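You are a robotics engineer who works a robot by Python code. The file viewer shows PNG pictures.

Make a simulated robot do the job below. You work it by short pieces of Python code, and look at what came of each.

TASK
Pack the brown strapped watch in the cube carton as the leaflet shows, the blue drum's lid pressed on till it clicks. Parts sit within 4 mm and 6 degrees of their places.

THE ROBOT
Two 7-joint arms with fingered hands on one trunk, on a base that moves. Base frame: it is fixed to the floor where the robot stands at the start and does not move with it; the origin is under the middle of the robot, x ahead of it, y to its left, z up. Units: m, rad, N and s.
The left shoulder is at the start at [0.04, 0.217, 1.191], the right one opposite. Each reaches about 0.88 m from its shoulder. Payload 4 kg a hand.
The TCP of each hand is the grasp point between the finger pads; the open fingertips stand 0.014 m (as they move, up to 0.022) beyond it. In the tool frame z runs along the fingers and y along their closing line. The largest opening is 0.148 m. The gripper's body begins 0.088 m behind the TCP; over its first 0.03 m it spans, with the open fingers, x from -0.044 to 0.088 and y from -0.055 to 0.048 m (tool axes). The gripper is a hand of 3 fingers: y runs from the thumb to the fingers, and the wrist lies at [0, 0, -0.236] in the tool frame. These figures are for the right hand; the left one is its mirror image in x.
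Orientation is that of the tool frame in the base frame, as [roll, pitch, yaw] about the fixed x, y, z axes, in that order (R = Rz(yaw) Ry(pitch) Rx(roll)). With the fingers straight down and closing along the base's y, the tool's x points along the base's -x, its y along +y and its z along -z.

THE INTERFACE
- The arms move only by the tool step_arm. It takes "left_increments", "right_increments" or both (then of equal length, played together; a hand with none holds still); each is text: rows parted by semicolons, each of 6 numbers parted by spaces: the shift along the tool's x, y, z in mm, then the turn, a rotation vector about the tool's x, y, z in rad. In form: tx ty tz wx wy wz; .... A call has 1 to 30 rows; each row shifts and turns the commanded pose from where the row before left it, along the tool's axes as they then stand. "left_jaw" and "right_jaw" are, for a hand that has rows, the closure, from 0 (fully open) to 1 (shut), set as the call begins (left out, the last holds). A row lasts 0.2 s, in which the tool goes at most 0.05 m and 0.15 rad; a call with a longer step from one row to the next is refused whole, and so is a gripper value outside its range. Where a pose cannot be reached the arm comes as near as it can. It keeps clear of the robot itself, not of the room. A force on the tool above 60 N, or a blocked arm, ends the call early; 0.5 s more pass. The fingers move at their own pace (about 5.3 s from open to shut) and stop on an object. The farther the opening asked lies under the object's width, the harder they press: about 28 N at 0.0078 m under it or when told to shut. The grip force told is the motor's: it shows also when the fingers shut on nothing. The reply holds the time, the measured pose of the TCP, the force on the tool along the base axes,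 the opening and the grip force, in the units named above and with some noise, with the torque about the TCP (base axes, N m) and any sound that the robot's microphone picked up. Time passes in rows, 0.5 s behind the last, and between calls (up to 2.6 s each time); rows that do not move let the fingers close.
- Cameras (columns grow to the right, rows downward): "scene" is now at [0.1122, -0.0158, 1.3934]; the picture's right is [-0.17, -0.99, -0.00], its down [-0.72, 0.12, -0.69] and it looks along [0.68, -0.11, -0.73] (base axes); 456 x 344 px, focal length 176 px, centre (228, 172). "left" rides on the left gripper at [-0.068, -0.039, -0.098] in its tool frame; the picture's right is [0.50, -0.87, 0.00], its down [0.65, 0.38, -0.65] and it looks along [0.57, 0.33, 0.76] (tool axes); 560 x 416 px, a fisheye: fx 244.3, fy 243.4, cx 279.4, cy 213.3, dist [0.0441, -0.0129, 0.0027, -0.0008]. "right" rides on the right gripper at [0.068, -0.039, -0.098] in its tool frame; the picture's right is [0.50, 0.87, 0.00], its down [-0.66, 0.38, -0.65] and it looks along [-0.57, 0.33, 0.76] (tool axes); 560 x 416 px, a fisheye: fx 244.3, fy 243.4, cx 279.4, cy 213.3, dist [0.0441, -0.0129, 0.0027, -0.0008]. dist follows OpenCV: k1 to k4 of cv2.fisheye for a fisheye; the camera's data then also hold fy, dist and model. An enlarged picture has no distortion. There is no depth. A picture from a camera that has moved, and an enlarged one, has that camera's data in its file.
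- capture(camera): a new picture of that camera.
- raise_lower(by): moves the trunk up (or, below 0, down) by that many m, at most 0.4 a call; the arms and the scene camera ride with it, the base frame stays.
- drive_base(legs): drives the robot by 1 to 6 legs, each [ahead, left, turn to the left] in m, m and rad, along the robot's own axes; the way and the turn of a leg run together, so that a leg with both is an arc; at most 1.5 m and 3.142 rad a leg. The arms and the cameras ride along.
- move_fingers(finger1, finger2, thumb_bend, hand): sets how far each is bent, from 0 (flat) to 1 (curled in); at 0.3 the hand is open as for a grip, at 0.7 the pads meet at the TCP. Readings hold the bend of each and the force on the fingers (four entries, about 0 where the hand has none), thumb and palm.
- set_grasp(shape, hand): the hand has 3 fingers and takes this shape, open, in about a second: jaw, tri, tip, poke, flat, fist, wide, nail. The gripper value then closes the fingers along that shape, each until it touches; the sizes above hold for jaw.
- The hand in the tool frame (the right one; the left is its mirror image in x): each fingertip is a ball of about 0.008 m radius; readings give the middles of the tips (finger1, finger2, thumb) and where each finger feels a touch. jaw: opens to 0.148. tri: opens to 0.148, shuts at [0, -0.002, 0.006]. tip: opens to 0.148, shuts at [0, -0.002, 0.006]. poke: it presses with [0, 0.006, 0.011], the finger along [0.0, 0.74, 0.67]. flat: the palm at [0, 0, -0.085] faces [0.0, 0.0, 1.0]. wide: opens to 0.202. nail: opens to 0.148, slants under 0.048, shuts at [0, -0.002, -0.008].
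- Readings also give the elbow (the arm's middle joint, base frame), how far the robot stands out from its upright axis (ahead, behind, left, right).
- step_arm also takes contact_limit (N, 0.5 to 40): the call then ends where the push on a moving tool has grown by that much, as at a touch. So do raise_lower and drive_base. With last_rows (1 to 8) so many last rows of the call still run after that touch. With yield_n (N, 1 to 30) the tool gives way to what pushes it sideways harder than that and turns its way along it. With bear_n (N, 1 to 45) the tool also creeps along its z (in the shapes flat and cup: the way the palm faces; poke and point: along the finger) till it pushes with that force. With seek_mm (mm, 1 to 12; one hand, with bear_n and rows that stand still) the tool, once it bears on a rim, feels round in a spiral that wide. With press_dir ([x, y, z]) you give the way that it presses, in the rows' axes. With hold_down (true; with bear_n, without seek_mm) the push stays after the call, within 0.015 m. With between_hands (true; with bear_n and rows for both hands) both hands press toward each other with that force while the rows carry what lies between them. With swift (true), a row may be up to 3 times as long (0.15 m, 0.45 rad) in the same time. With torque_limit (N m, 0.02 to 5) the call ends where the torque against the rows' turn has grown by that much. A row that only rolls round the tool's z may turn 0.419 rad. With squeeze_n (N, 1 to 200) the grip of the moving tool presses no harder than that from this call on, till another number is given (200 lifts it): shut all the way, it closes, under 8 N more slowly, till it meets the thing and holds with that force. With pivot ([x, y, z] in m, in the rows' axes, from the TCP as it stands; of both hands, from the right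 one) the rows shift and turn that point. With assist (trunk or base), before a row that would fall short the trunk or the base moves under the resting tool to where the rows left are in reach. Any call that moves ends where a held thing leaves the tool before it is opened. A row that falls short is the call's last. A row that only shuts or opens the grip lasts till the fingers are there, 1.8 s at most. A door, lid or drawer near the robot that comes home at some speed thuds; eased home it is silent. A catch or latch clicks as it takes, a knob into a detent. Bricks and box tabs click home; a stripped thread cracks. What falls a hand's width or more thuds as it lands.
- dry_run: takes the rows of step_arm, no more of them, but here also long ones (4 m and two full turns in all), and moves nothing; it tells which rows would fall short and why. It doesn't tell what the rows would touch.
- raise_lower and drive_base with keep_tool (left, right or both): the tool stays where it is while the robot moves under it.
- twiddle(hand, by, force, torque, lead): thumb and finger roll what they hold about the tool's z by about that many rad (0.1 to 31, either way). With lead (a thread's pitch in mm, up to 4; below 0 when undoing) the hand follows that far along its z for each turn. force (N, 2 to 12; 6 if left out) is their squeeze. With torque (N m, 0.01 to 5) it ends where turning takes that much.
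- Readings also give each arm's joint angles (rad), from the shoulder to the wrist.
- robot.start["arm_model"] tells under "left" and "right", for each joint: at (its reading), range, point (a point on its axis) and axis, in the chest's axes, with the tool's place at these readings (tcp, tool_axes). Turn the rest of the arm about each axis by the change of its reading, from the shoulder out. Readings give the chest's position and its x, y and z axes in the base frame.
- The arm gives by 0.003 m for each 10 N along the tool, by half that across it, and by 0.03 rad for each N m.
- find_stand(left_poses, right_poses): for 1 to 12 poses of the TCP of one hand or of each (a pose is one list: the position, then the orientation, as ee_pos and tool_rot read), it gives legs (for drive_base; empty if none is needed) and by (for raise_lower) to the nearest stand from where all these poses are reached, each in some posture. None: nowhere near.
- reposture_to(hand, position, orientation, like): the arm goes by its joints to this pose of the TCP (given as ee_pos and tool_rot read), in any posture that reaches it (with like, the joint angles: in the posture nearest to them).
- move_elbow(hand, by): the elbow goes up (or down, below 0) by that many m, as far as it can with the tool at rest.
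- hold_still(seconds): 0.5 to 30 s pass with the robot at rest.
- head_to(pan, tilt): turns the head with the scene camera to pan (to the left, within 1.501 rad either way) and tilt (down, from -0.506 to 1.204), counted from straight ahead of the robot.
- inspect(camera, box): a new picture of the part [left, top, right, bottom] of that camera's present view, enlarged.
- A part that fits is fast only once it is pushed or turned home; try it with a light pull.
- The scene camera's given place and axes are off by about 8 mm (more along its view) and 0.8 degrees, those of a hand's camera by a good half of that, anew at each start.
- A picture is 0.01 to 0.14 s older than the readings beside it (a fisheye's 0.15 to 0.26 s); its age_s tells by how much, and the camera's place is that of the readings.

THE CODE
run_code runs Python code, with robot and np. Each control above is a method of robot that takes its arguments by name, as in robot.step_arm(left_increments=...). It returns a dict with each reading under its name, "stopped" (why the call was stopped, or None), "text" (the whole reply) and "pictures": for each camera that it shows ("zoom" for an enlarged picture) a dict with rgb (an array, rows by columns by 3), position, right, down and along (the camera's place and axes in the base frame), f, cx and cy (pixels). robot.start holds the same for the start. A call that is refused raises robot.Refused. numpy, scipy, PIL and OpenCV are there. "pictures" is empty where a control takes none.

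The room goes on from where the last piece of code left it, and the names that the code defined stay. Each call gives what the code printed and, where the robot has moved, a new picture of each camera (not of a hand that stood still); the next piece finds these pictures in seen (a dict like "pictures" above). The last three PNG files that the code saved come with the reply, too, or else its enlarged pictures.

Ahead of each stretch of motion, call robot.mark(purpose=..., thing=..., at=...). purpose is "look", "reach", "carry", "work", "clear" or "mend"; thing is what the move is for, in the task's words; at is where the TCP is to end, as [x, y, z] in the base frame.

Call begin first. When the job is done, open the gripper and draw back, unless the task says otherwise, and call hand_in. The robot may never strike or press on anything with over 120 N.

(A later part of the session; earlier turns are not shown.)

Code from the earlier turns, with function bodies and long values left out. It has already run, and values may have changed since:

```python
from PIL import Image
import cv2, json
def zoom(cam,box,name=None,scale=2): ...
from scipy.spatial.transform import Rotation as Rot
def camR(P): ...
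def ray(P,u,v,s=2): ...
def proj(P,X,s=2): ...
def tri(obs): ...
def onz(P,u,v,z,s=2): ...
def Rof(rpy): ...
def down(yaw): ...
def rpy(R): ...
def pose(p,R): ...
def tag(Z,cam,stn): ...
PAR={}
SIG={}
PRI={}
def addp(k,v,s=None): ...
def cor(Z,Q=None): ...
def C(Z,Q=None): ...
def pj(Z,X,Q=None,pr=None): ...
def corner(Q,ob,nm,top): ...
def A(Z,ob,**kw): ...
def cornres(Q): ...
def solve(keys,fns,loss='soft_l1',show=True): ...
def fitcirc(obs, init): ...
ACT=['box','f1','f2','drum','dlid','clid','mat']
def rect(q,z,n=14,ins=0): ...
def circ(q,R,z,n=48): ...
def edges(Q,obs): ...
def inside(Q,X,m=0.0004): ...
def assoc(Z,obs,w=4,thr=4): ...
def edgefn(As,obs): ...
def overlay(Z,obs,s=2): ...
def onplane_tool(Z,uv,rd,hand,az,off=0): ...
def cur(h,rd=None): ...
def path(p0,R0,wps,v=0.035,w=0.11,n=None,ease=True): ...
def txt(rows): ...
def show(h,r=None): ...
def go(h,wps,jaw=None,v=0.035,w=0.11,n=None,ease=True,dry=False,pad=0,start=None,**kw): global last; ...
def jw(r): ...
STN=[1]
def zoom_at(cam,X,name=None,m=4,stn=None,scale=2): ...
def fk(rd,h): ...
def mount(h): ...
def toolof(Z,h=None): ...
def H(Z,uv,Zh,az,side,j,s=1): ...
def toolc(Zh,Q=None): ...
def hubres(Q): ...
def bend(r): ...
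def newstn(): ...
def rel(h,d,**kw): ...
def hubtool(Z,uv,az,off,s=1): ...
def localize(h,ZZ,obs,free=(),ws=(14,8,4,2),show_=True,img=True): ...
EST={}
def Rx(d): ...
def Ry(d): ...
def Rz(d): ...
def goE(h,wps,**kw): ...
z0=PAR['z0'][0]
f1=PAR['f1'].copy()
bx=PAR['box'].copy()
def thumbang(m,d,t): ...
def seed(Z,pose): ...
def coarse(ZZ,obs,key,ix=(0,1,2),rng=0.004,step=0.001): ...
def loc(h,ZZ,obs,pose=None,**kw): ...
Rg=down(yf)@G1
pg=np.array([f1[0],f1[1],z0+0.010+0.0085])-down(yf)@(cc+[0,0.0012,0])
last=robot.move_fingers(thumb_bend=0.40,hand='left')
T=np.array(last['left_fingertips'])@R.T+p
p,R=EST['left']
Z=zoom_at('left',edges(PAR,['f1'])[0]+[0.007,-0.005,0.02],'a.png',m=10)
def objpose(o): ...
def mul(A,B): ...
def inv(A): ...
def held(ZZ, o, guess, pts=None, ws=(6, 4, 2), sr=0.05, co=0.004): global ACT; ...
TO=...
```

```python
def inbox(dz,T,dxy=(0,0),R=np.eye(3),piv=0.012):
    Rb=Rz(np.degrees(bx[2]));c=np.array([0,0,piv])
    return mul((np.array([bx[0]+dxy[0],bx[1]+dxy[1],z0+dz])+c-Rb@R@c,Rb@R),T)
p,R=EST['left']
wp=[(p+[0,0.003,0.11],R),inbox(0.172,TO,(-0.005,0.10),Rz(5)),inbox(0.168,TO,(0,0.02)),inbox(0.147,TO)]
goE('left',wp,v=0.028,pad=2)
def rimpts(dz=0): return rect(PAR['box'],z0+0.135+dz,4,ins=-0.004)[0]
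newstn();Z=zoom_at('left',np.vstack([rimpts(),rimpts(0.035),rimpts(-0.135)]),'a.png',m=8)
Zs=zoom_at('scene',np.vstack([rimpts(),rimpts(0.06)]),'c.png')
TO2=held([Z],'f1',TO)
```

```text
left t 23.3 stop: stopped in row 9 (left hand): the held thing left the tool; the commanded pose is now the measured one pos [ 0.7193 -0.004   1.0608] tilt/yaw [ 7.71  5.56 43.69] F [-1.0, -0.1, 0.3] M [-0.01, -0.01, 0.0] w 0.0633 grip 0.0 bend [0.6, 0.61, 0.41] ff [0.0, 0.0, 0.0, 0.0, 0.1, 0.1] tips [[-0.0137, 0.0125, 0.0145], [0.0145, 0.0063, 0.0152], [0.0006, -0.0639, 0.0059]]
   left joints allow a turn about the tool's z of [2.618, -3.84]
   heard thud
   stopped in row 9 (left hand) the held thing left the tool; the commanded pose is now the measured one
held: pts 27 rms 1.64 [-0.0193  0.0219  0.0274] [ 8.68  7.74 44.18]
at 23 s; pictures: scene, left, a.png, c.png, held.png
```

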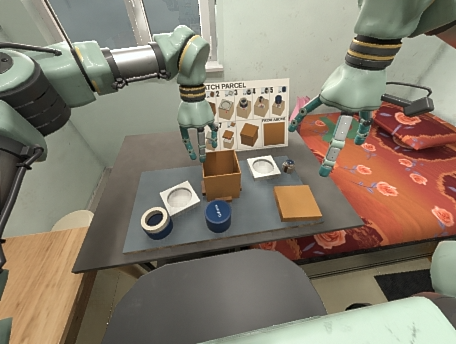

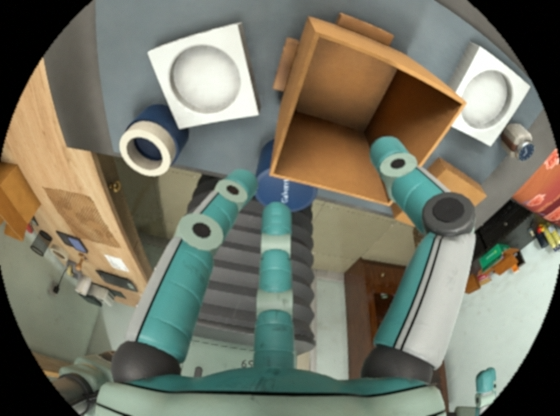

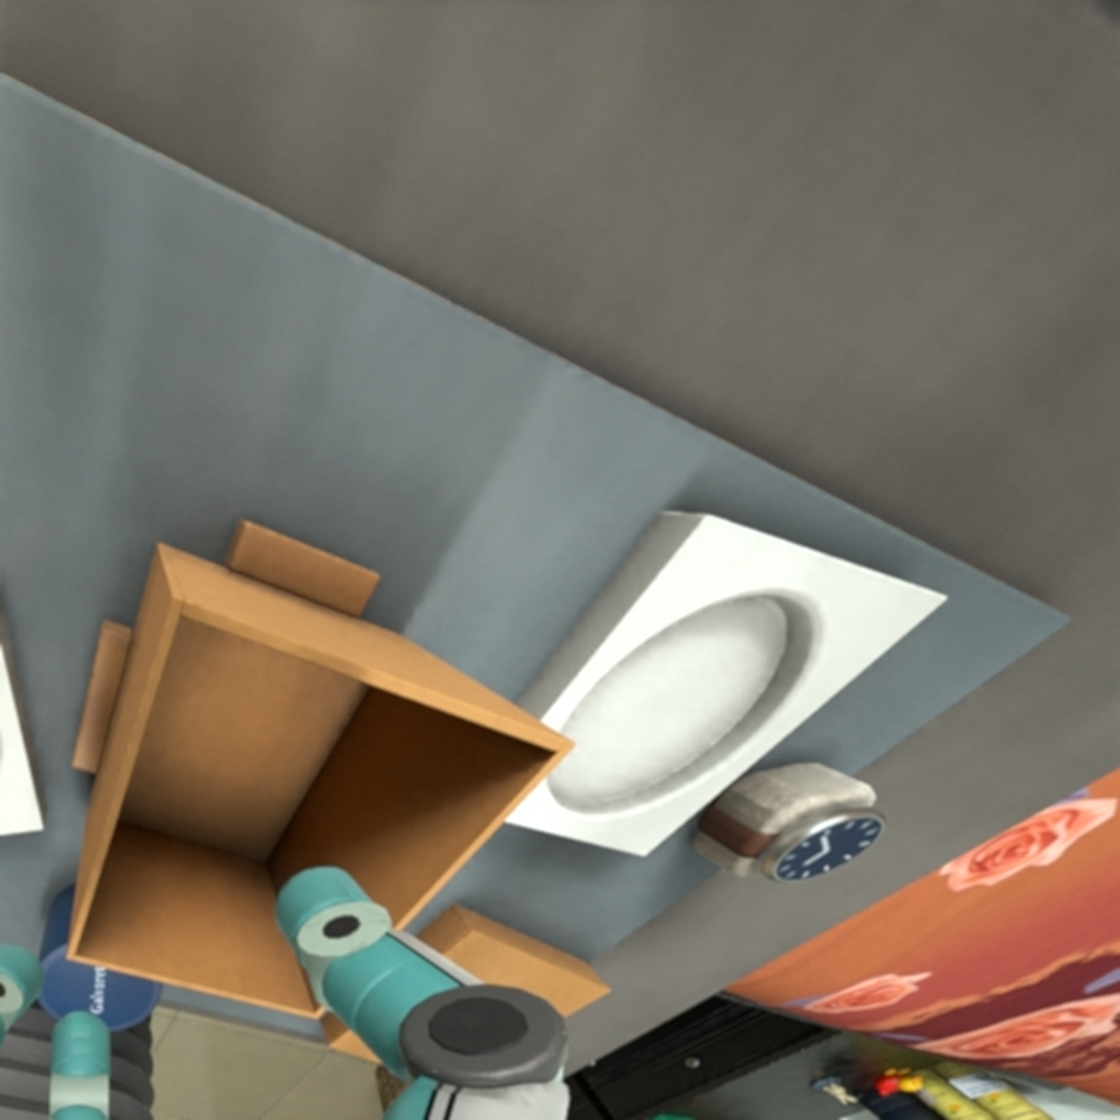

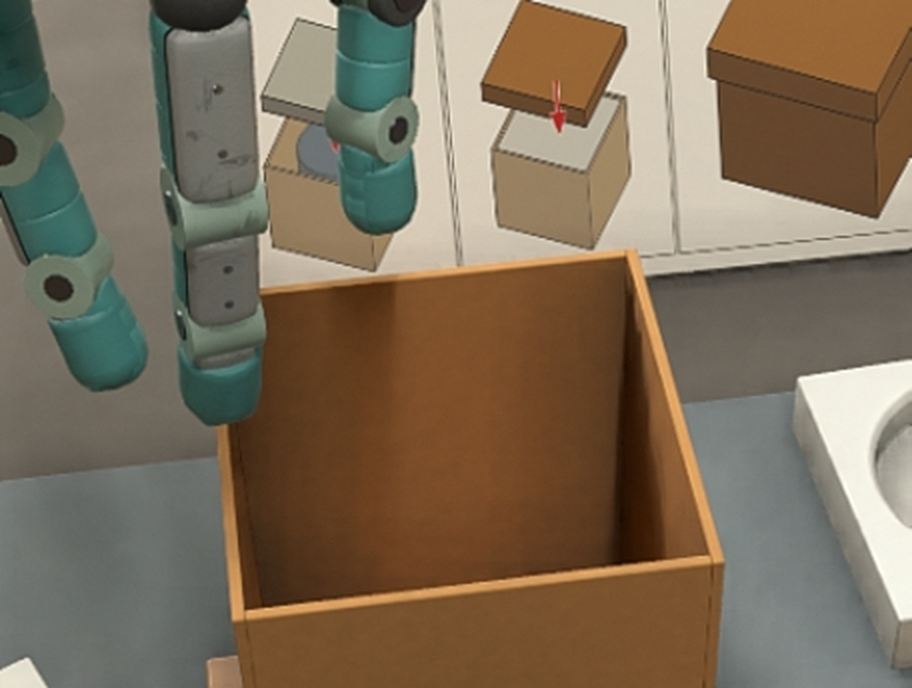

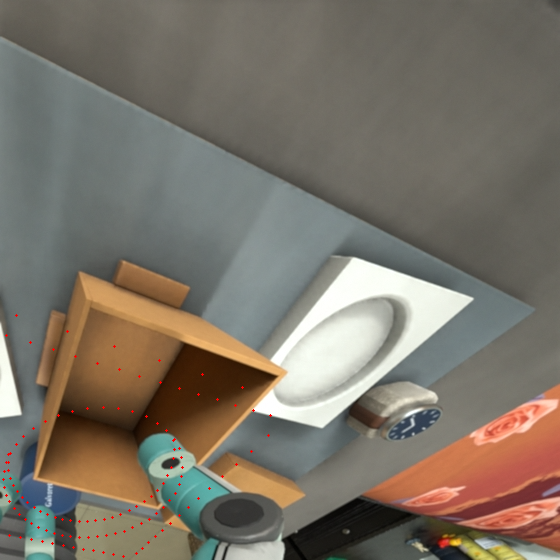

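```python
rows=path(p,R,wp,0.028,0.11);P=[(p,R)]
for r_ in rows: P.append((P[-1][0]+P[-1][1]@r_[:3]/1000,P[-1][1]@Rot.from_rotvec(r_[3:]).as_matrix()))
for i,T in enumerate(P):
    F=mul(inv(objpose('box')),mul(T,inv(TO)))
    print(i,[(F[0]+F[1]@np.array([sx*0.0545,-0.0545,0])-[0,0.059,0.135]).round(4) for sx in (-1,1)])
newstn()
ZZ=[tag(zoom('left',[262,5,475,215]),'left',STN[0]),tag(zoom('left',[110,15,270,185],'a.png'),'left',STN[0]),tag(zoom('left',[440,35,545,170],'b.png'),'left',STN[0])]
loc('left',ZZ,['box','f2','drum','mat'])
```

```text
0 [array([-0.0506,  0.0113, -0.1208]), array([ 0.0565,  0.0307, -0.1156])]
1 [array([-0.0506,  0.0124, -0.1034]), array([ 0.0565,  0.0318, -0.0982])]
2 [array([-0.0507,  0.0134, -0.0809]), array([ 0.0565,  0.0328, -0.0757])]
3 [array([-0.0507,  0.0141, -0.0553]), array([ 0.0565,  0.0334, -0.0501])]
4 [array([-0.0507,  0.0143, -0.0284]), array([ 0.0565,  0.0337, -0.0232])]
5 [array([-0.0522,  0.0123,  0.0003]), array([0.0553, 0.0298, 0.0045])]
6 [array([-0.0552, -0.008 ,  0.0317]), array([0.0531, 0.0038, 0.0329])]
7 [array([-0.0561, -0.0327,  0.0368]), array([ 0.0526, -0.0253,  0.0368])]
8 [array([-0.0548, -0.0622,  0.0357]), array([ 0.0541, -0.0583,  0.0357])]
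9 [array([-0.0545, -0.0873,  0.0338]), array([ 0.0545, -0.0864,  0.0338])]
10 [array([-0.0547, -0.1035,  0.0262]), array([ 0.0543, -0.1035,  0.0262])]
11 [array([-0.0545, -0.1135,  0.012 ]), array([ 0.0545, -0.1135,  0.012 ])]
n [ 2.6071 -1.6742  0.0133  0.6029  1.3576  4.6438] pts 598 of 674 rms 1.03
TCP vis [ 0.7196 -0.0053  1.0602] [ 7.62  5.58 43.88] read-vis [-0.3231  1.3372  0.5921]
vis-expected [-1.6496 -0.6474 -0.8547]
at 23 s; pictures: a.png, b.png, loc.png
```

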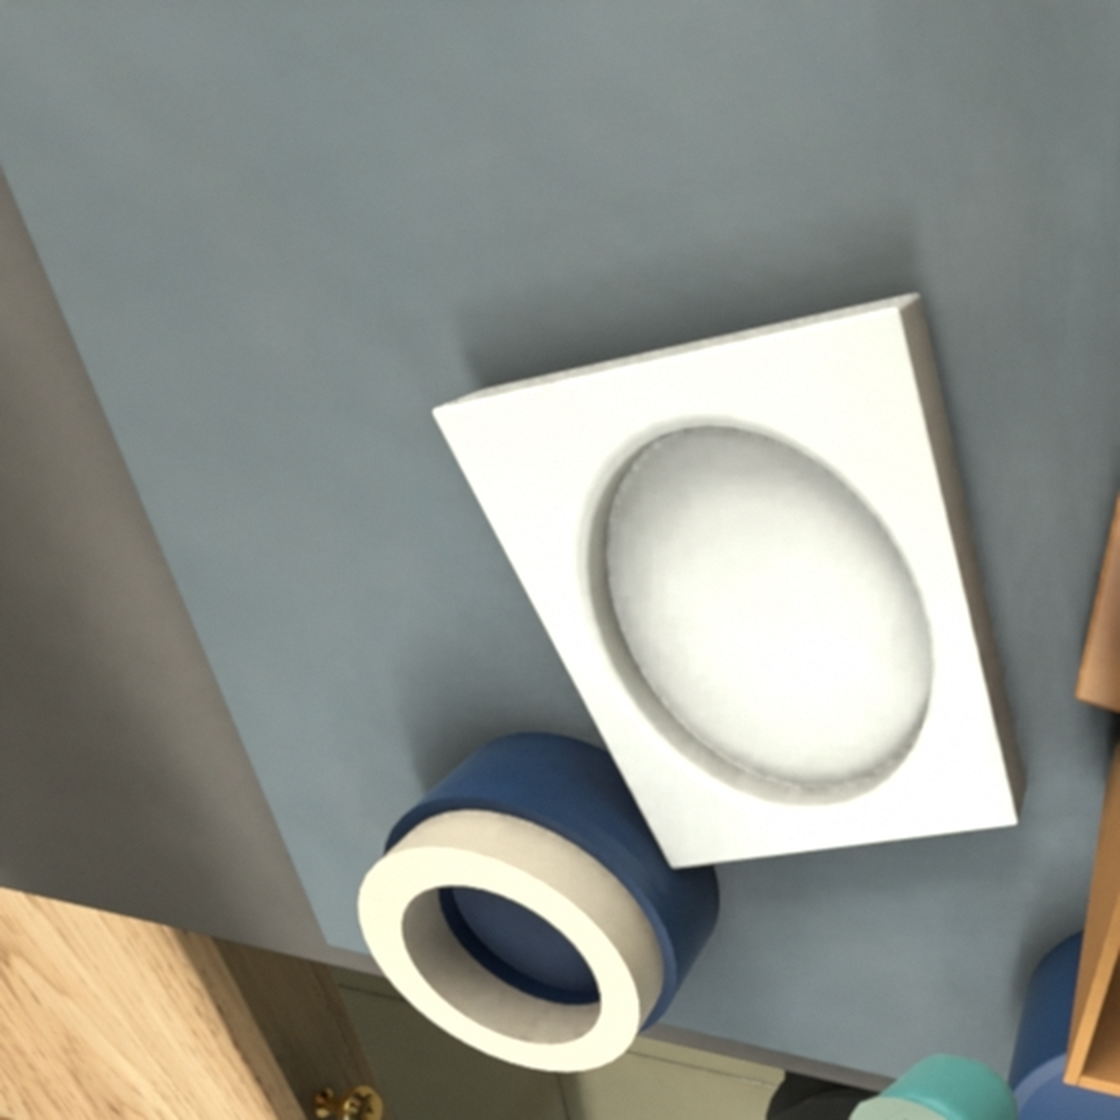

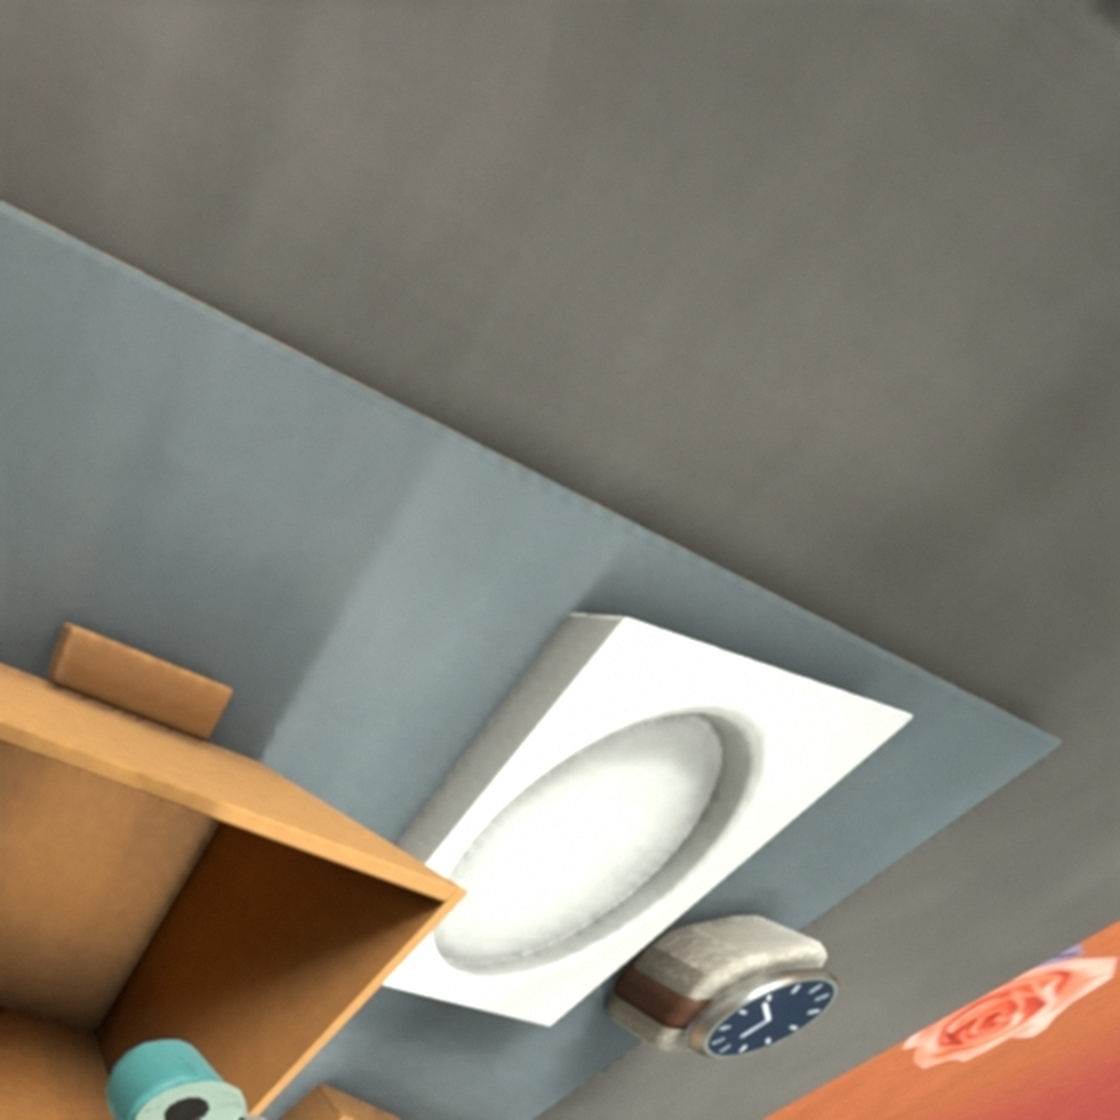

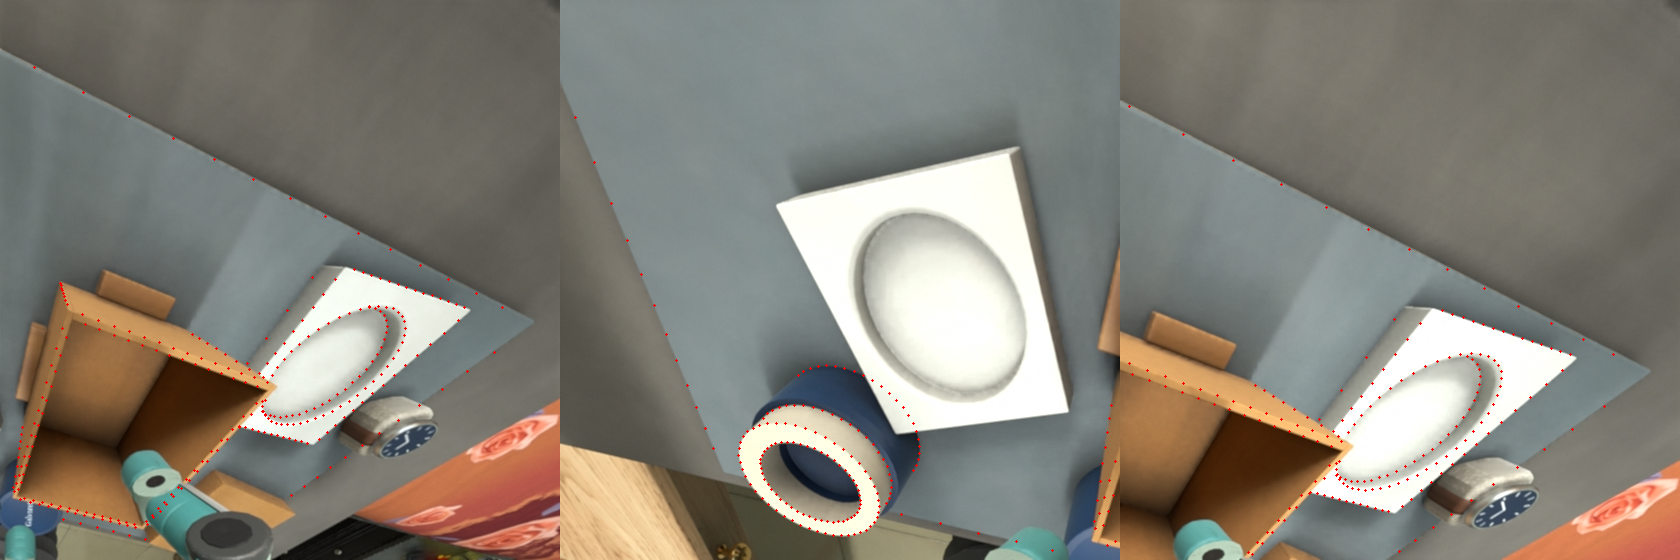

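```python
c=np.array([onz(C(ZZ[1]),*uv,z0+0.023) for uv in [(432,411),(901,307),(1017,825),(673,868)]]);print(c,np.linalg.norm(np.diff(np.vstack([c,c[:1]]),axis=0),axis=1))
def fitpose(o,ZZ,ix=(0,1,2),dz=False,ws=(5,3,2),co=0):
    s0=SIG[o].copy()
    if co: coarse(ZZ,[o],o,ix=(0,1),rng=co)
    PRI[o]=PAR[o].copy();SIG[o]=np.full(len(s0),1e-7);SIG[o][list(ix)]=1
    for w in ws:
        As=[a for a in (assoc(Z,[o],w) for Z in ZZ) if a];fn=edgefn(As,[o]);solve([o]+(['dz_'+o] if dz else []),[fn],loss='cauchy',show=False)
    SIG[o]=s0;print(o,PAR[o],PAR['dz_'+o],'pts',sum(len(a['ix']) for a in As),'rms',np.sqrt(np.mean(fn(PAR)**2)).round(2))
d=(c[0]+c[1]-c[2]-c[3]);PAR['f1'][:3]=[*c.mean(0)[:2],np.arctan2(d[1],d[0])]
Zs=zoom_at('scene',edges(PAR,['f1','drum'])[0]);fitpose('f1',[ZZ[1],Zs]);Image.fromarray(overlay(Zs,ACT)).save('a.png')
```

```text
[[0.736  0.1622 0.88  ]
 [0.778  0.0611 0.88  ]
 [0.6771 0.0201 0.88  ]
 [0.6356 0.1202 0.88  ]] [0.1096 0.109  0.1084 0.1088]
f1 [0.707  0.0909 0.3939 0.1088 0.109  0.023  0.0428 0.0129] [0.] pts 280 rms 1.3
at 23 s; pictures: a.png
```

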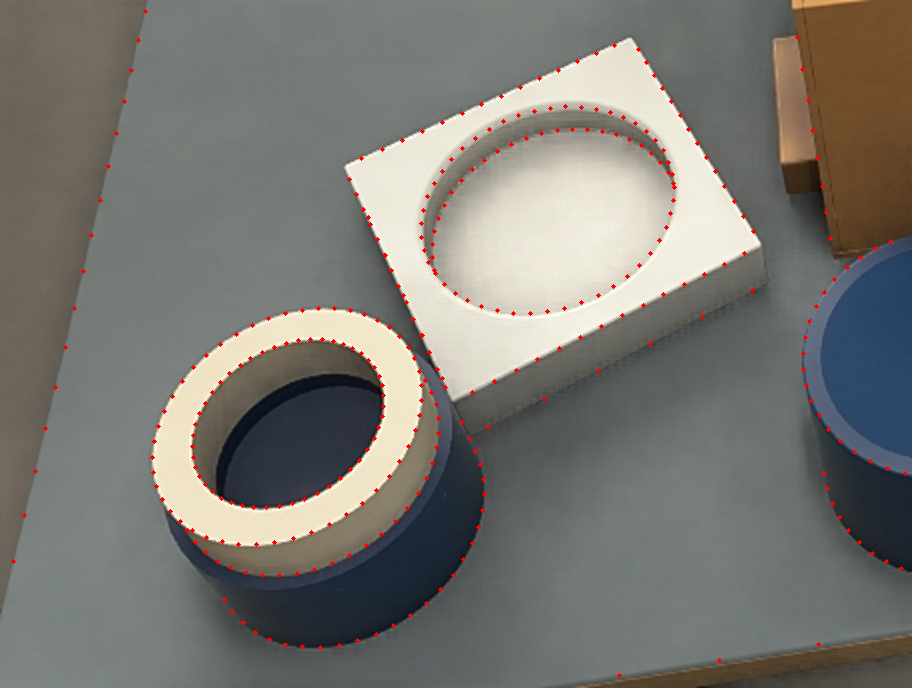

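```python
f1=PAR['f1'].copy();yf=45+np.degrees(f1[2])
G1=Ry(0.5)@Rx(-7.2)
t=np.array([[-0.0137,0.0128,0.015],[0.0147,0.007,0.015]])@G1.T
m=t.mean(0);d=t[1]-t[0];d[2]=0;n=np.array([d[1],-d[0],0])/np.linalg.norm(d)
cc=m+n*np.sqrt(0.0342**2-(np.linalg.norm(d)/2)**2);cc[0]=-0.003
Rg=down(yf)@G1;pg=np.array([f1[0],f1[1],z0+0.0178])-down(yf)@(cc+[0,0.001,0]);print(cc,pg)
robot.mark(purpose='mend',thing='lower foam insert',at=[float(a) for a in pg])
last=robot.move_fingers(thumb_bend=0.49,hand='left')
p,R=EST['left']
goE('left',[(pg+[0,-0.012,0.145],down(yf-6)@G1),(pg+[0,0,0.09],Rg),(pg+[0,0,0.016],Rg)],v=0.028,pad=2)
newstn();ZZ=[zoom_at('left',edges(PAR,['f1'])[0]),tag(zoom('left',[335,110,530,330]),'left',STN[0]),zoom_at('left',edges(PAR,['drum'])[0])]
loc('left',ZZ,['f1','box','drum'])
```

```text
[-0.003  -0.0187  0.0136] [0.6896 0.0949 0.8884]
left t 27.0 stop: None pos [0.6886 0.0973 0.9056] tilt/yaw [ 7.14  0.46 67.24] F [-0.9, 0.5, 0.4] M [0.01, 0.0, -0.01] w 0.0418 grip 0.1 bend [0.6, 0.61, 0.49] ff [0.0, 0.0, 0.0, 0.1, 0.0, 0.0] tips [[-0.0137, 0.0125, 0.0145], [0.0145, 0.0063, 0.0152], [0.0, -0.0424, 0.0042]]
   left_mean force [0.37, 0.11, -0.13]
   right_mean force [-0.1, -0.36, -0.01]
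   left joints allow a turn about the tool's z of [3.316, -3.142]
n [ 1.7534 -1.5449  2.3796  2.5157  2.2476  1.7468] pts 274 of 361 rms 1.08
TCP vis [0.6903 0.0962 0.9073] [ 7.28  0.41 67.29] read-vis [-1.6657  1.0883 -1.7266]
vis-expected [0.7133 1.3441 2.9123]
at 27 s; pictures: scene, left, loc.png
```

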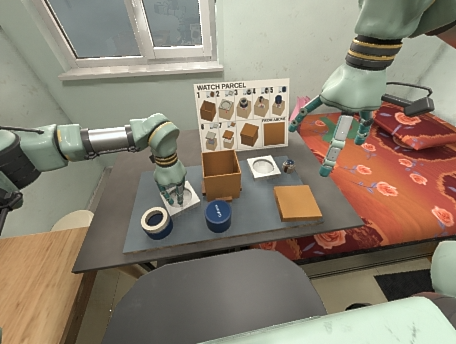

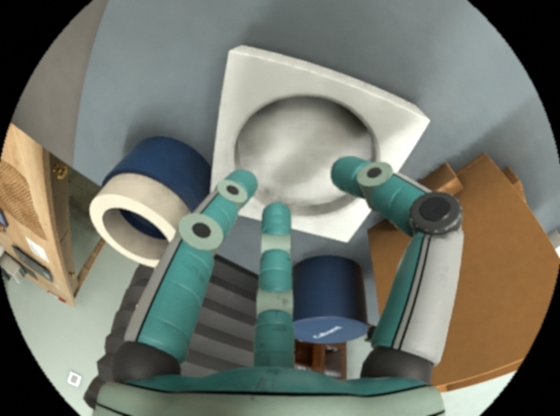

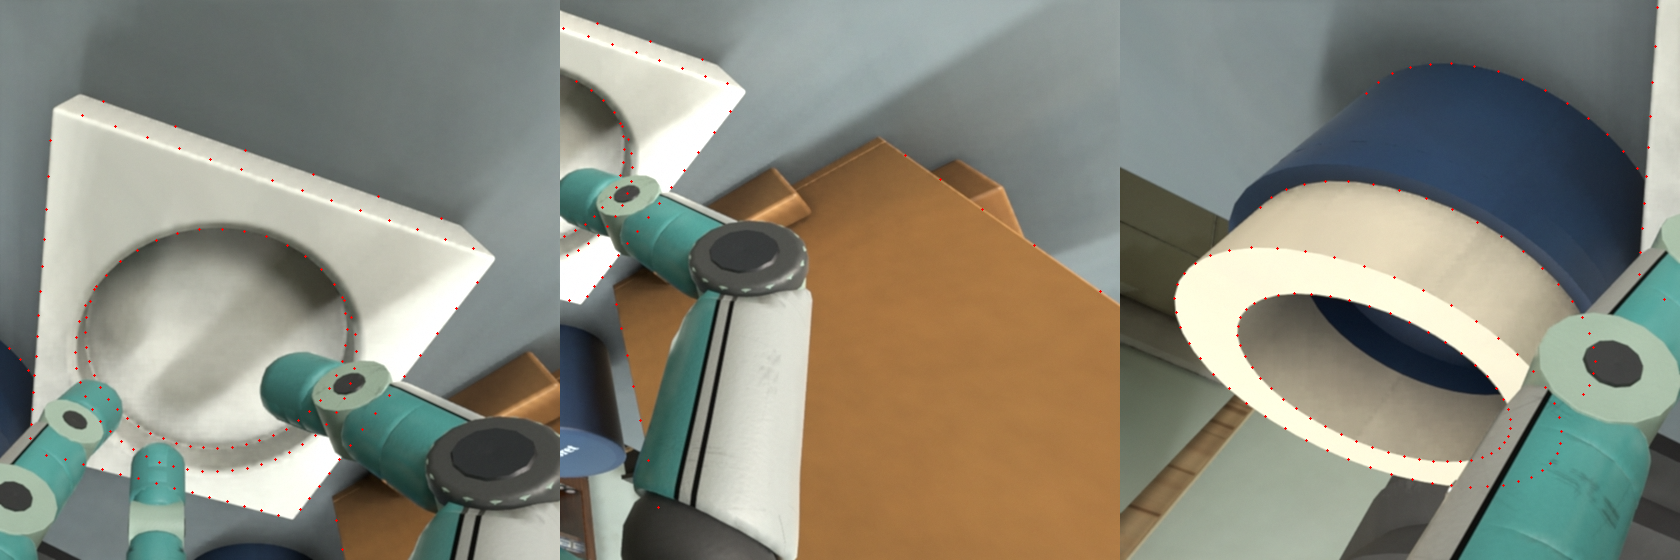

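```python
sh=down(yf)@np.array([0,-0.0008,0])
goE('left',[(pg+sh+[0,0,0.012],Rg),(pg+sh,Rg)],n=6,contact_limit=4)
last=robot.move_fingers(thumb_bend=0.425,hand='left');show('left')
def heldzoom(h,o,T,name=None,m=8):
    F=mul(mul(EST[h],inv(T)),inv(objpose(o)));X=edges(PAR,[o])[0]
    if o in('f1','f2','clid'): X=np.array([corner(PAR,o,n,t) for n in('nl','nr','fl','fr') for t in(0,1)])+[0,0,PAR['dz_'+o][0]]
    return zoom_at(h,X@F[1].T+F[0],name,m=m)
newstn();TO=mul(inv(objpose('f1')),EST['left']);TO=(TO[0]+[-0.003,0.003,0],TO[1])
Z=heldzoom('left','f1',TO);TO=held([Z],'f1',TO);print(TO[0]+np.array(last['left_fingertips'])@TO[1].T)
```

```text
left t 28.9 stop: stopped in row 6 (left hand): the force on the tool changed by as much as was asked; the commanded pose now lies on the row's line, as far along as the tool got pos [0.689  0.0957 0.8887] tilt/yaw [ 7.08  0.34 67.7 ] F [0.7, -1.0, 0.4] M [-0.02, 0.01, 0.01] w 0.0419 grip 0.1 bend [0.6, 0.61, 0.49] ff [0.7, 0.3, 0.1, 0.1, 0.1, 0.1] tips [[-0.0137, 0.0125, 0.0145], [0.0145, 0.0063, 0.0152], [0.0, -0.0424, 0.0042]]
   left_touch [[-0.0191, 0.0108, 0.0238], [0.0183, 0.0044, 0.0233], None]
   left joints allow a turn about the tool's z of [3.316, -3.142]
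   stopped in row 6 (left hand) the force on the tool changed by as much as was asked; the commanded pose now lies on the row's line, as far along as the tool got
left t 30.1 stop: None pos [0.6891 0.096  0.8889] tilt/yaw [ 7.02  0.34 67.7 ] F [0.5, 0.0, 1.2] M [-0.05, -0.11, 0.01] w 0.0532 grip 2.9 bend [0.62, 0.62, 0.41] ff [2.1, 0.5, 0.0, 0.0, 3.4, 0.0] tips [[-0.0124, 0.0085, 0.0145], [0.0136, 0.0057, 0.0156], [0.0001, -0.0569, 0.0053]]
   left_mean force [-0.47, 0.08, 0.74]
   left_touch [[-0.0172, 0.0164, 0.0163], [0.0174, 0.0139, 0.0157], [0.0018, -0.0649, 0.0032]]
   right_mean force [0.12, 0.2, 0.17]
held: pts 102 rms 1.35 [-0.0161  0.0136  0.0312] [ 6.6   0.01 44.32]
[[-0.0143  0.0295  0.0178]
 [-0.0311  0.0094  0.0164]
 [ 0.0229 -0.0265  0.0194]]
at 30 s; pictures: scene, left, held.png
```

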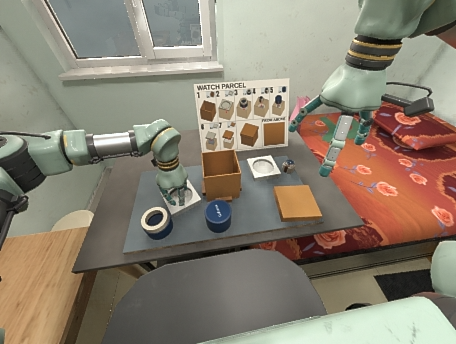

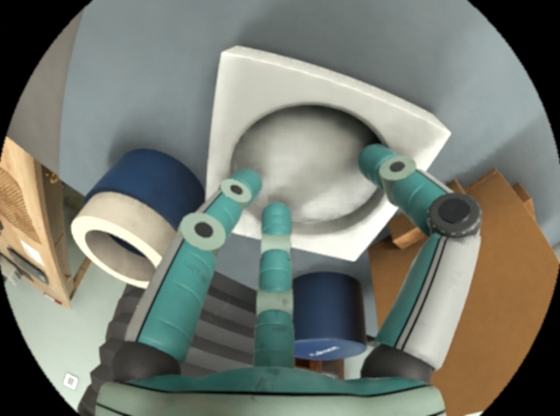

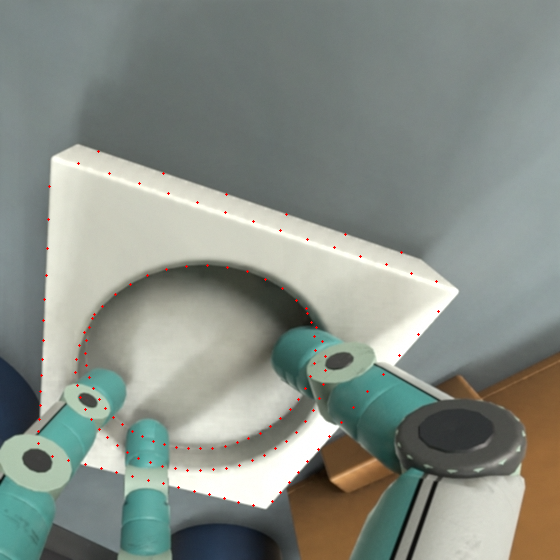

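```python
robot.mark(purpose='carry',thing='lower foam insert',at=[float(bx[0]),float(bx[1]),float(z0+0.035)])
p,R=EST['left']
goE('left',[(p+[0.004,0,0.008],R),(p+[0.025,0.006,0.016],Rz(-2)@R),(p+[0.04,0.022,0.026],Rz(-12)@R)],n=9,pad=2)
newstn();Z=heldzoom('left','f1',TO);TO=held([Z],'f1',TO);print(TO[0]+np.array(last['left_fingertips'])@TO[1].T)
```

```text
left t 32.5 stop: None pos [0.7307 0.1162 0.9144] tilt/yaw [ 7.08  0.46 55.73] F [-0.6, 0.3, 0.3] M [-0.04, -0.01, -0.01] w 0.0532 grip 4.0 bend [0.63, 0.62, 0.41] ff [3.4, 1.2, 0.1, 0.0, 4.3, 0.0] tips [[-0.011, 0.0066, 0.0123], [0.0125, 0.0048, 0.0139], [-0.0001, -0.0601, 0.0047]]
   left_mean force [-0.33, 0.42, 0.18]
   left_touch [[-0.016, 0.015, 0.0158], [0.0178, 0.0131, 0.0164], [0.0021, -0.0684, 0.0044]]
   right_mean force [0.15, -0.4, 0.18]
   left joints allow a turn about the tool's z of [2.967, -3.491]
held: pts 87 rms 1.54 [-0.0192  0.0188  0.0295] [ 5.33  0.98 43.7 ]
[[-0.0167  0.0319  0.0177]
 [-0.0326  0.0144  0.0163]
 [ 0.0218 -0.0242  0.0193]]
at 33 s; pictures: scene, left, held.png
```

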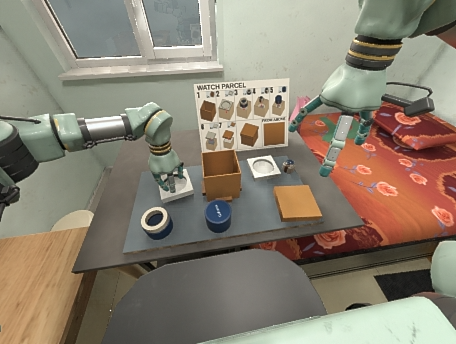

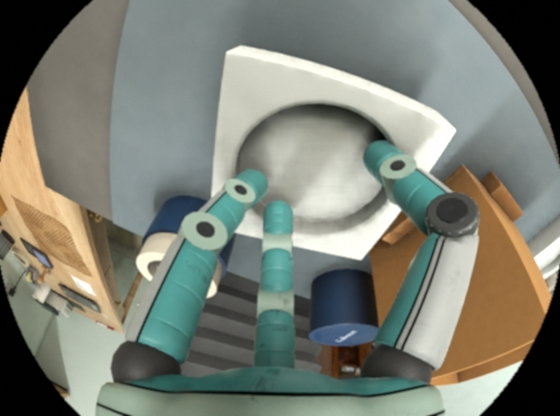

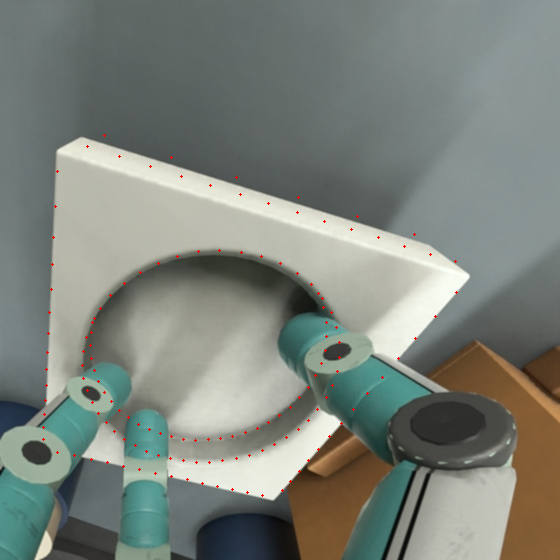

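```python
TO=held([Z],'f1',TO,dict(fl=(114,301),flb=(162,274),fr=(940,549),frb=(856,488),nr=(550,1001)),ws=(2,2));print(TO[0]+np.array(last['left_fingertips'])@TO[1].T)
Image.fromarray(cv2.resize(Z['rgb'],None,fx=2,fy=2,interpolation=cv2.INTER_CUBIC)).save('a.png')
def clear(T):
    for nm,X,rad in [('thumb mid',[0,-0.068,-0.048],.0095),('f1 base',[-0.034,0.0195,-0.09],.011),('f2 base',[0.034,0.0195,-0.09],.011),('f1 mid',[-0.027,0.016,-0.042],.0095),('lens',[-0.068,-0.039,-0.098],0)]:
        b=T[0]+T[1]@X;print(nm,b,(np.abs(b[:2]).max()+rad).round(4))
clear(TO)
```

```text
held: pts 89 rms 1.12 [-0.0171  0.0181  0.0309] [ 6.8   0.12 43.31]
[[-0.0146  0.0314  0.0195]
 [-0.0306  0.0141  0.0177]
 [ 0.0235 -0.0249  0.0192]]
thumb mid [ 0.0331 -0.0351  0.0706] 0.0446
f1 base [0.0018 0.0479 0.1225] 0.0589
f2 base [-0.0477  0.0012  0.1227] 0.0587
f1 mid [-0.0049  0.0446  0.0745] 0.0541
lens [0.067  0.0282 0.1235] 0.067
at 33 s; pictures: held.png, a.png
```

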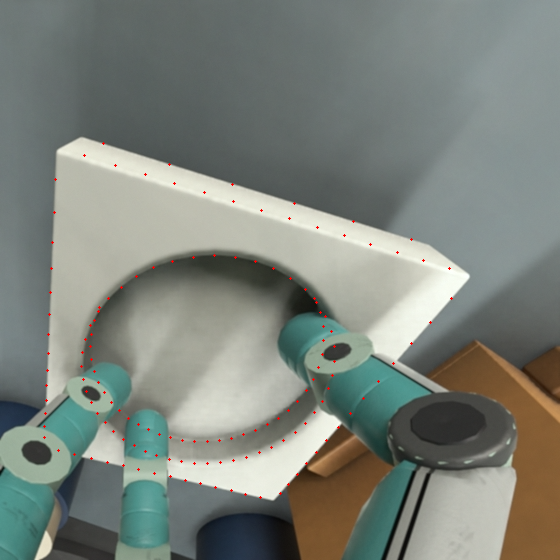

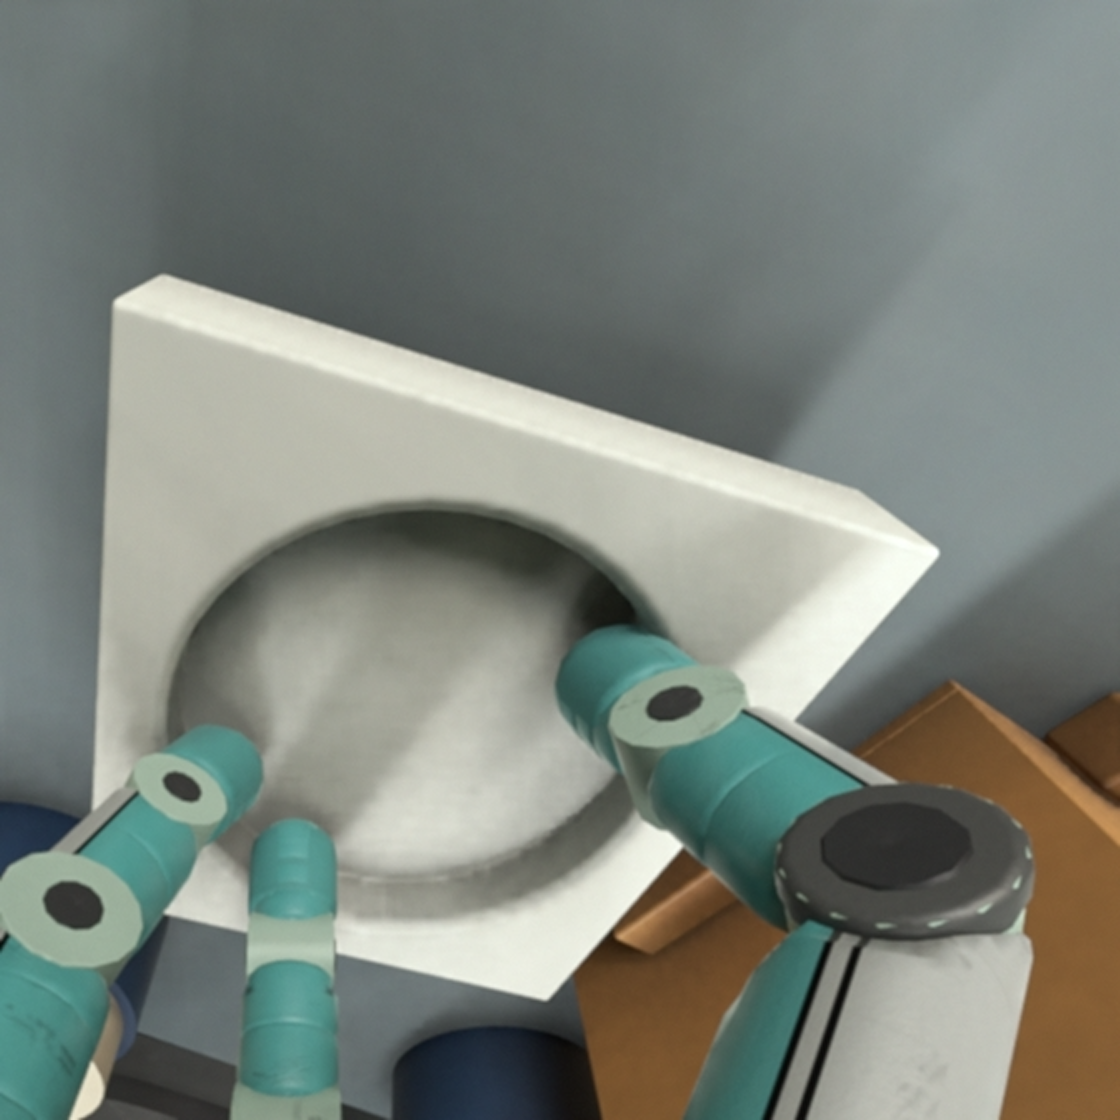

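```python
p,R=EST['left']
wp=[inbox(0.13,TO,(0.008,0.166),Rz(2)),inbox(0.175,TO,(0.003,0.125)),inbox(0.172,TO,(0,0.02)),inbox(0.145,TO)]
goE('left',wp,v=0.024,pad=2)
newstn();Z=heldzoom('left','f1',TO,'a.png',m=25)
Zs=zoom_at('scene',np.vstack([rimpts(),rimpts(0.05)]),'c.png')
TO2=held([Z],'f1',TO,co=0,ws=(4,3,2));print(TO2[0]+np.array(last['left_fingertips'])@TO2[1].T)
```

```text
left t 36.1 stop: None pos [ 0.7216 -0.0431  1.0312] tilt/yaw [ 6.79  0.46 42.15] F [-0.6, 0.1, -0.7] M [-0.02, 0.02, 0.01] w 0.0532 grip 4.4 bend [0.63, 0.62, 0.41] ff [3.4, 1.3, 0.0, 0.0, 4.4, 0.1] tips [[-0.011, 0.0066, 0.0123], [0.0125, 0.0048, 0.0139], [-0.0001, -0.0601, 0.0047]]
   left_mean force [-0.22, -0.34, -0.37]
   left_touch [[-0.0161, 0.0143, 0.0156], [0.0168, 0.0132, 0.0157], [0.0034, -0.0674, 0.0038]]
   right_mean force [-0.26, 0.08, -0.19]
   left joints allow a turn about the tool's z of [2.618, -3.665]
held: pts 84 rms 1.15 [-0.0168  0.0178  0.0327] [ 7.83 -1.99 43.03]
[[-0.0141  0.0315  0.0218]
 [-0.0302  0.0144  0.0191]
 [ 0.0237 -0.0249  0.0199]]
at 36 s; pictures: scene, left, a.png, c.png, held.png
```

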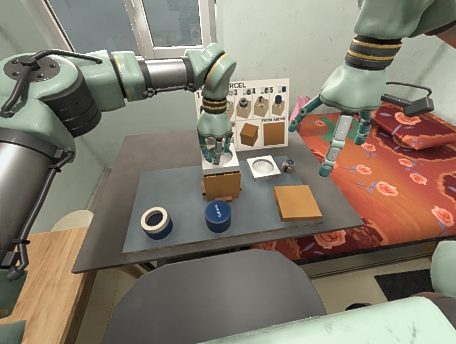

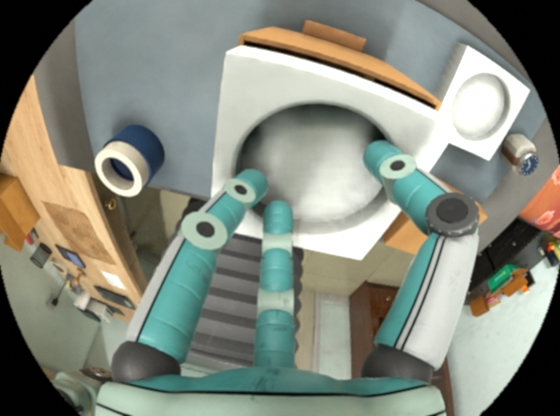

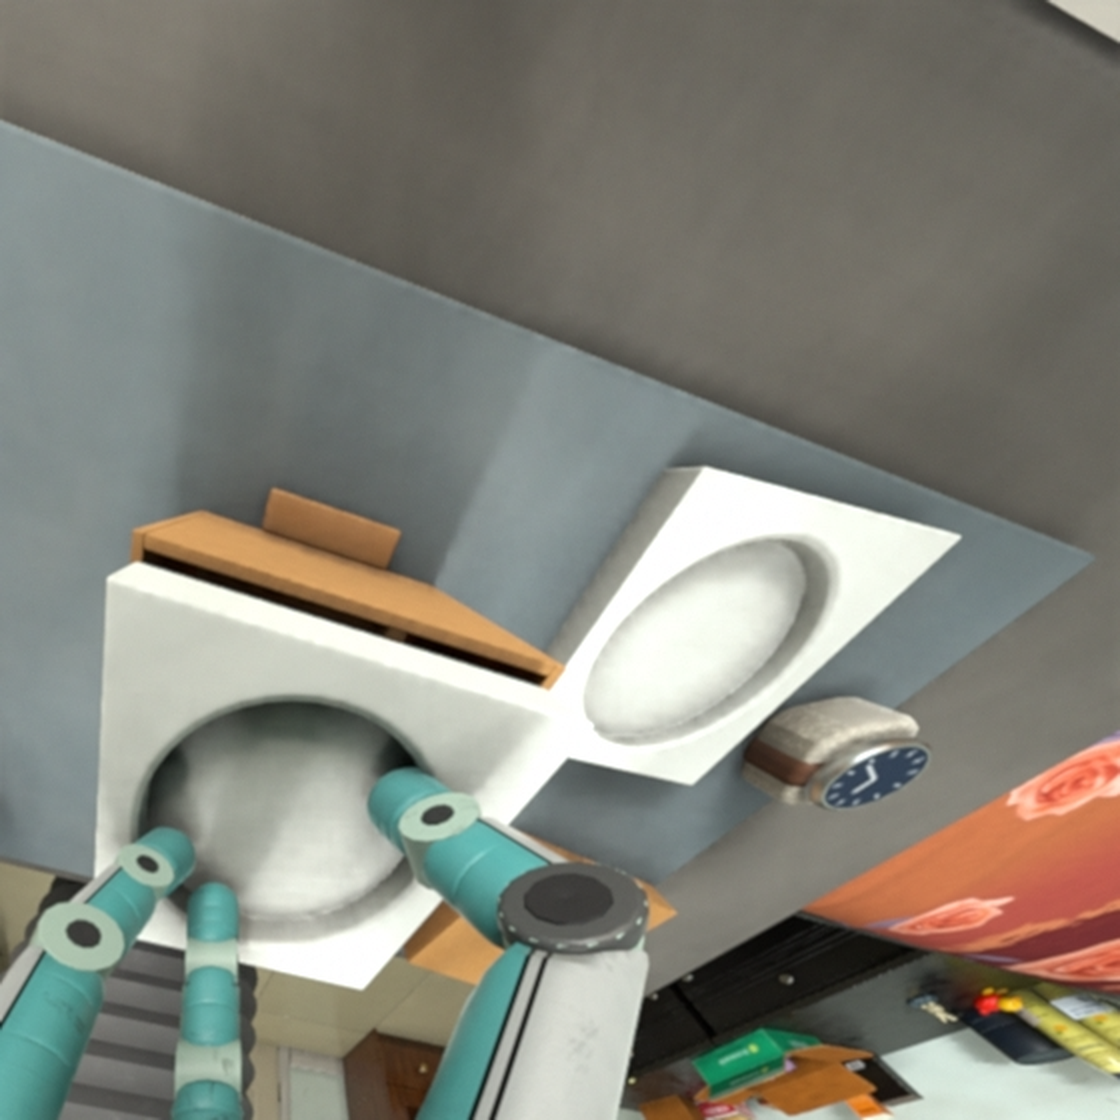

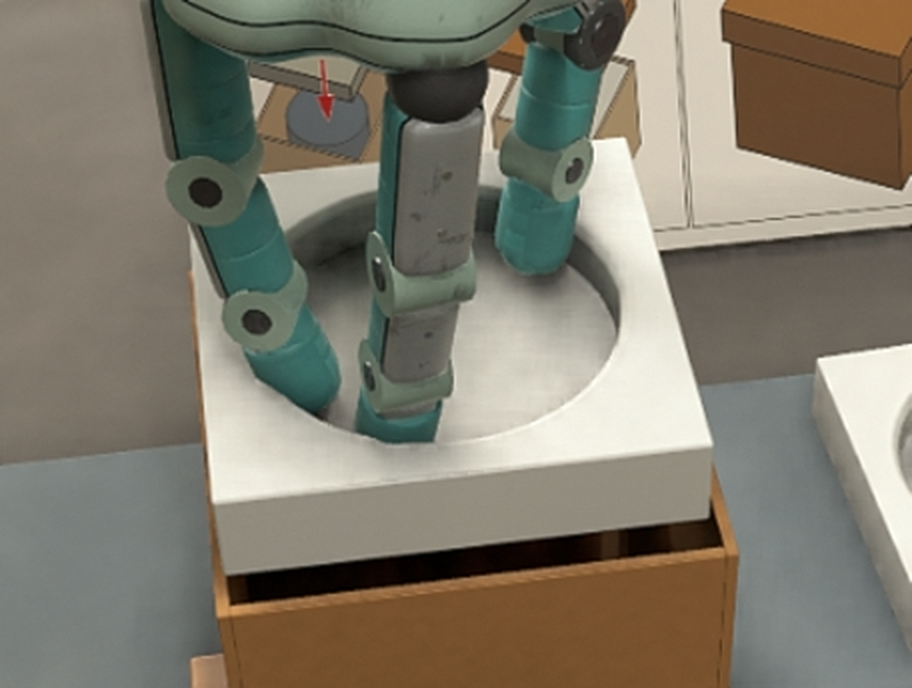

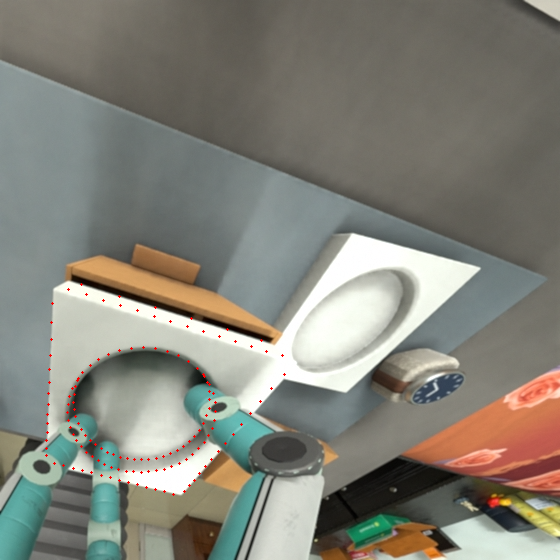

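```python
_cor=globals().get('_cor',cor)
def cor(Z,Q=None):
    Q=PAR if Q is None else Q
    p,R=_cor(Z,Q)
    if 'mov' in Z:
        O,G=Z['mov'];D=Q['D'];W=(G[0]+D[:3],Rot.from_rotvec(D[3:]).as_matrix()@G[1])
        p,R=mul(mul(O,inv(W)),(p,R))
    return p,R
def fit6(o,ZZ,G,ws=(6,4,2),co=0.003,sr=0.1,name='fit6.png',pts=()):
    global ACT
    ZZ=[dict(Z,mov=(objpose(o),G)) for Z in ZZ];addp('D',[0]*6,[.01]*3+[sr,sr,sr if o in('f1','f2','clid') else 1e-6]);keep=ACT;ACT=[o]
    try:
        if pts: solve(['D'],[lambda Q:np.concatenate([pj(ZZ[i],corner(Q,o,n[:2],len(n)==2)+[0,0,Q['dz_'+o][0]],Q)[0]-np.array(uv)/2 for i,n,uv in pts])],show=False)
        elif co: coarse(ZZ,[o],'D',rng=co)
        for w in ws:
            As=[a for a in (assoc(Z,[o],w) for Z in ZZ) if a];fn=edgefn(As,[o]);solve(['D'],[fn],loss='cauchy',show=False)
        Image.fromarray(np.hstack([cv2.resize(im,(int(im.shape[1]*560/im.shape[0]),560),interpolation=cv2.INTER_AREA) for im in (overlay(Z,[o],2) for Z in ZZ)])).save(name)
    finally: ACT=keep
    D=PAR['D'];W=(G[0]+D[:3],Rot.from_rotvec(D[3:]).as_matrix()@G[1]);B=mul(inv(objpose('box')),W)
    print(o,'pts',[len(a['ix']) for a in As],'rms',np.sqrt(np.mean(fn(PAR)**2)).round(2),'in box frame mm',B[0]*1000,Rot.from_matrix(B[1]).as_euler('xyz',degrees=True).round(2))
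    return W
def loccam(ZZ,obs,co=0.002,ws=(4,2)):
    k='n_%s_%s'%(ZZ[0]['cam'],ZZ[0]['stn'])
    if co: coarse(ZZ,obs,k,rng=co)
    for w in ws:
        As=[a for a in (assoc(Z,obs,w) for Z in ZZ) if a];fn=edgefn(As,list(obs));solve([k],[fn],loss='cauchy',show=False)
    print(k,PAR[k]*1000,sum(len(a['ix']) for a in As),np.sqrt(np.mean(fn(PAR)**2)).round(2))
PAR['f1'][:3]=bx[:3];PAR['dz_f1'][0]=0.145
Zl=[Z,tag(zoom('left',[225,10,455,130]),'left',STN[0]),zoom_at('left',edges(PAR,['drum'])[0]),zoom_at('left',edges(PAR,['f2'])[0])]
loc('left',Zl,['box','f2','drum','mat'])
Zs2=zoom_at('scene',edges(PAR,['box','dlid'])[0]);loccam([Zs,Zs2],['box','dlid','f2'],co=0)
Zr=zoom_at('right',np.vstack([rimpts(-0.135),rimpts(0.04)]));Zr2=zoom_at('right',edges(PAR,['f2','clid'])[0]);loccam([Zr,Zr2],['box','dlid','f2','clid'],co=0.003)
Zf=tag(zoom('left',[205,35,465,265]),'left',STN[0])
W=fit6('f1',[Zf,Zs,Zr],mul(EST['left'],inv(TO)))
```

```text
n [3.29   0.7565 0.5899 0.0827 1.0549 1.3229] pts 553 of 619 rms 1.08
TCP vis [ 0.7238 -0.0438  1.0311] [ 6.83  0.49 42.33] read-vis [-2.1518  0.714   0.0664]
vis-expected [-0.1778  0.9974 -1.7809]
n_scene_13 [ 0.1691 -0.2241  0.2466  0.4722  0.2185  0.3551] 369 0.93
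n_right_13 [ 2.5533  0.6293 -0.4579 -0.757   2.9726 -0.3168] 336 0.59
f1 pts [82, 88, 88] rms 1.36 in box frame mm [  0.2198   1.9091 143.1164] [ 0.15 -0.23 -0.02]
at 36 s; pictures: fit6.png
```

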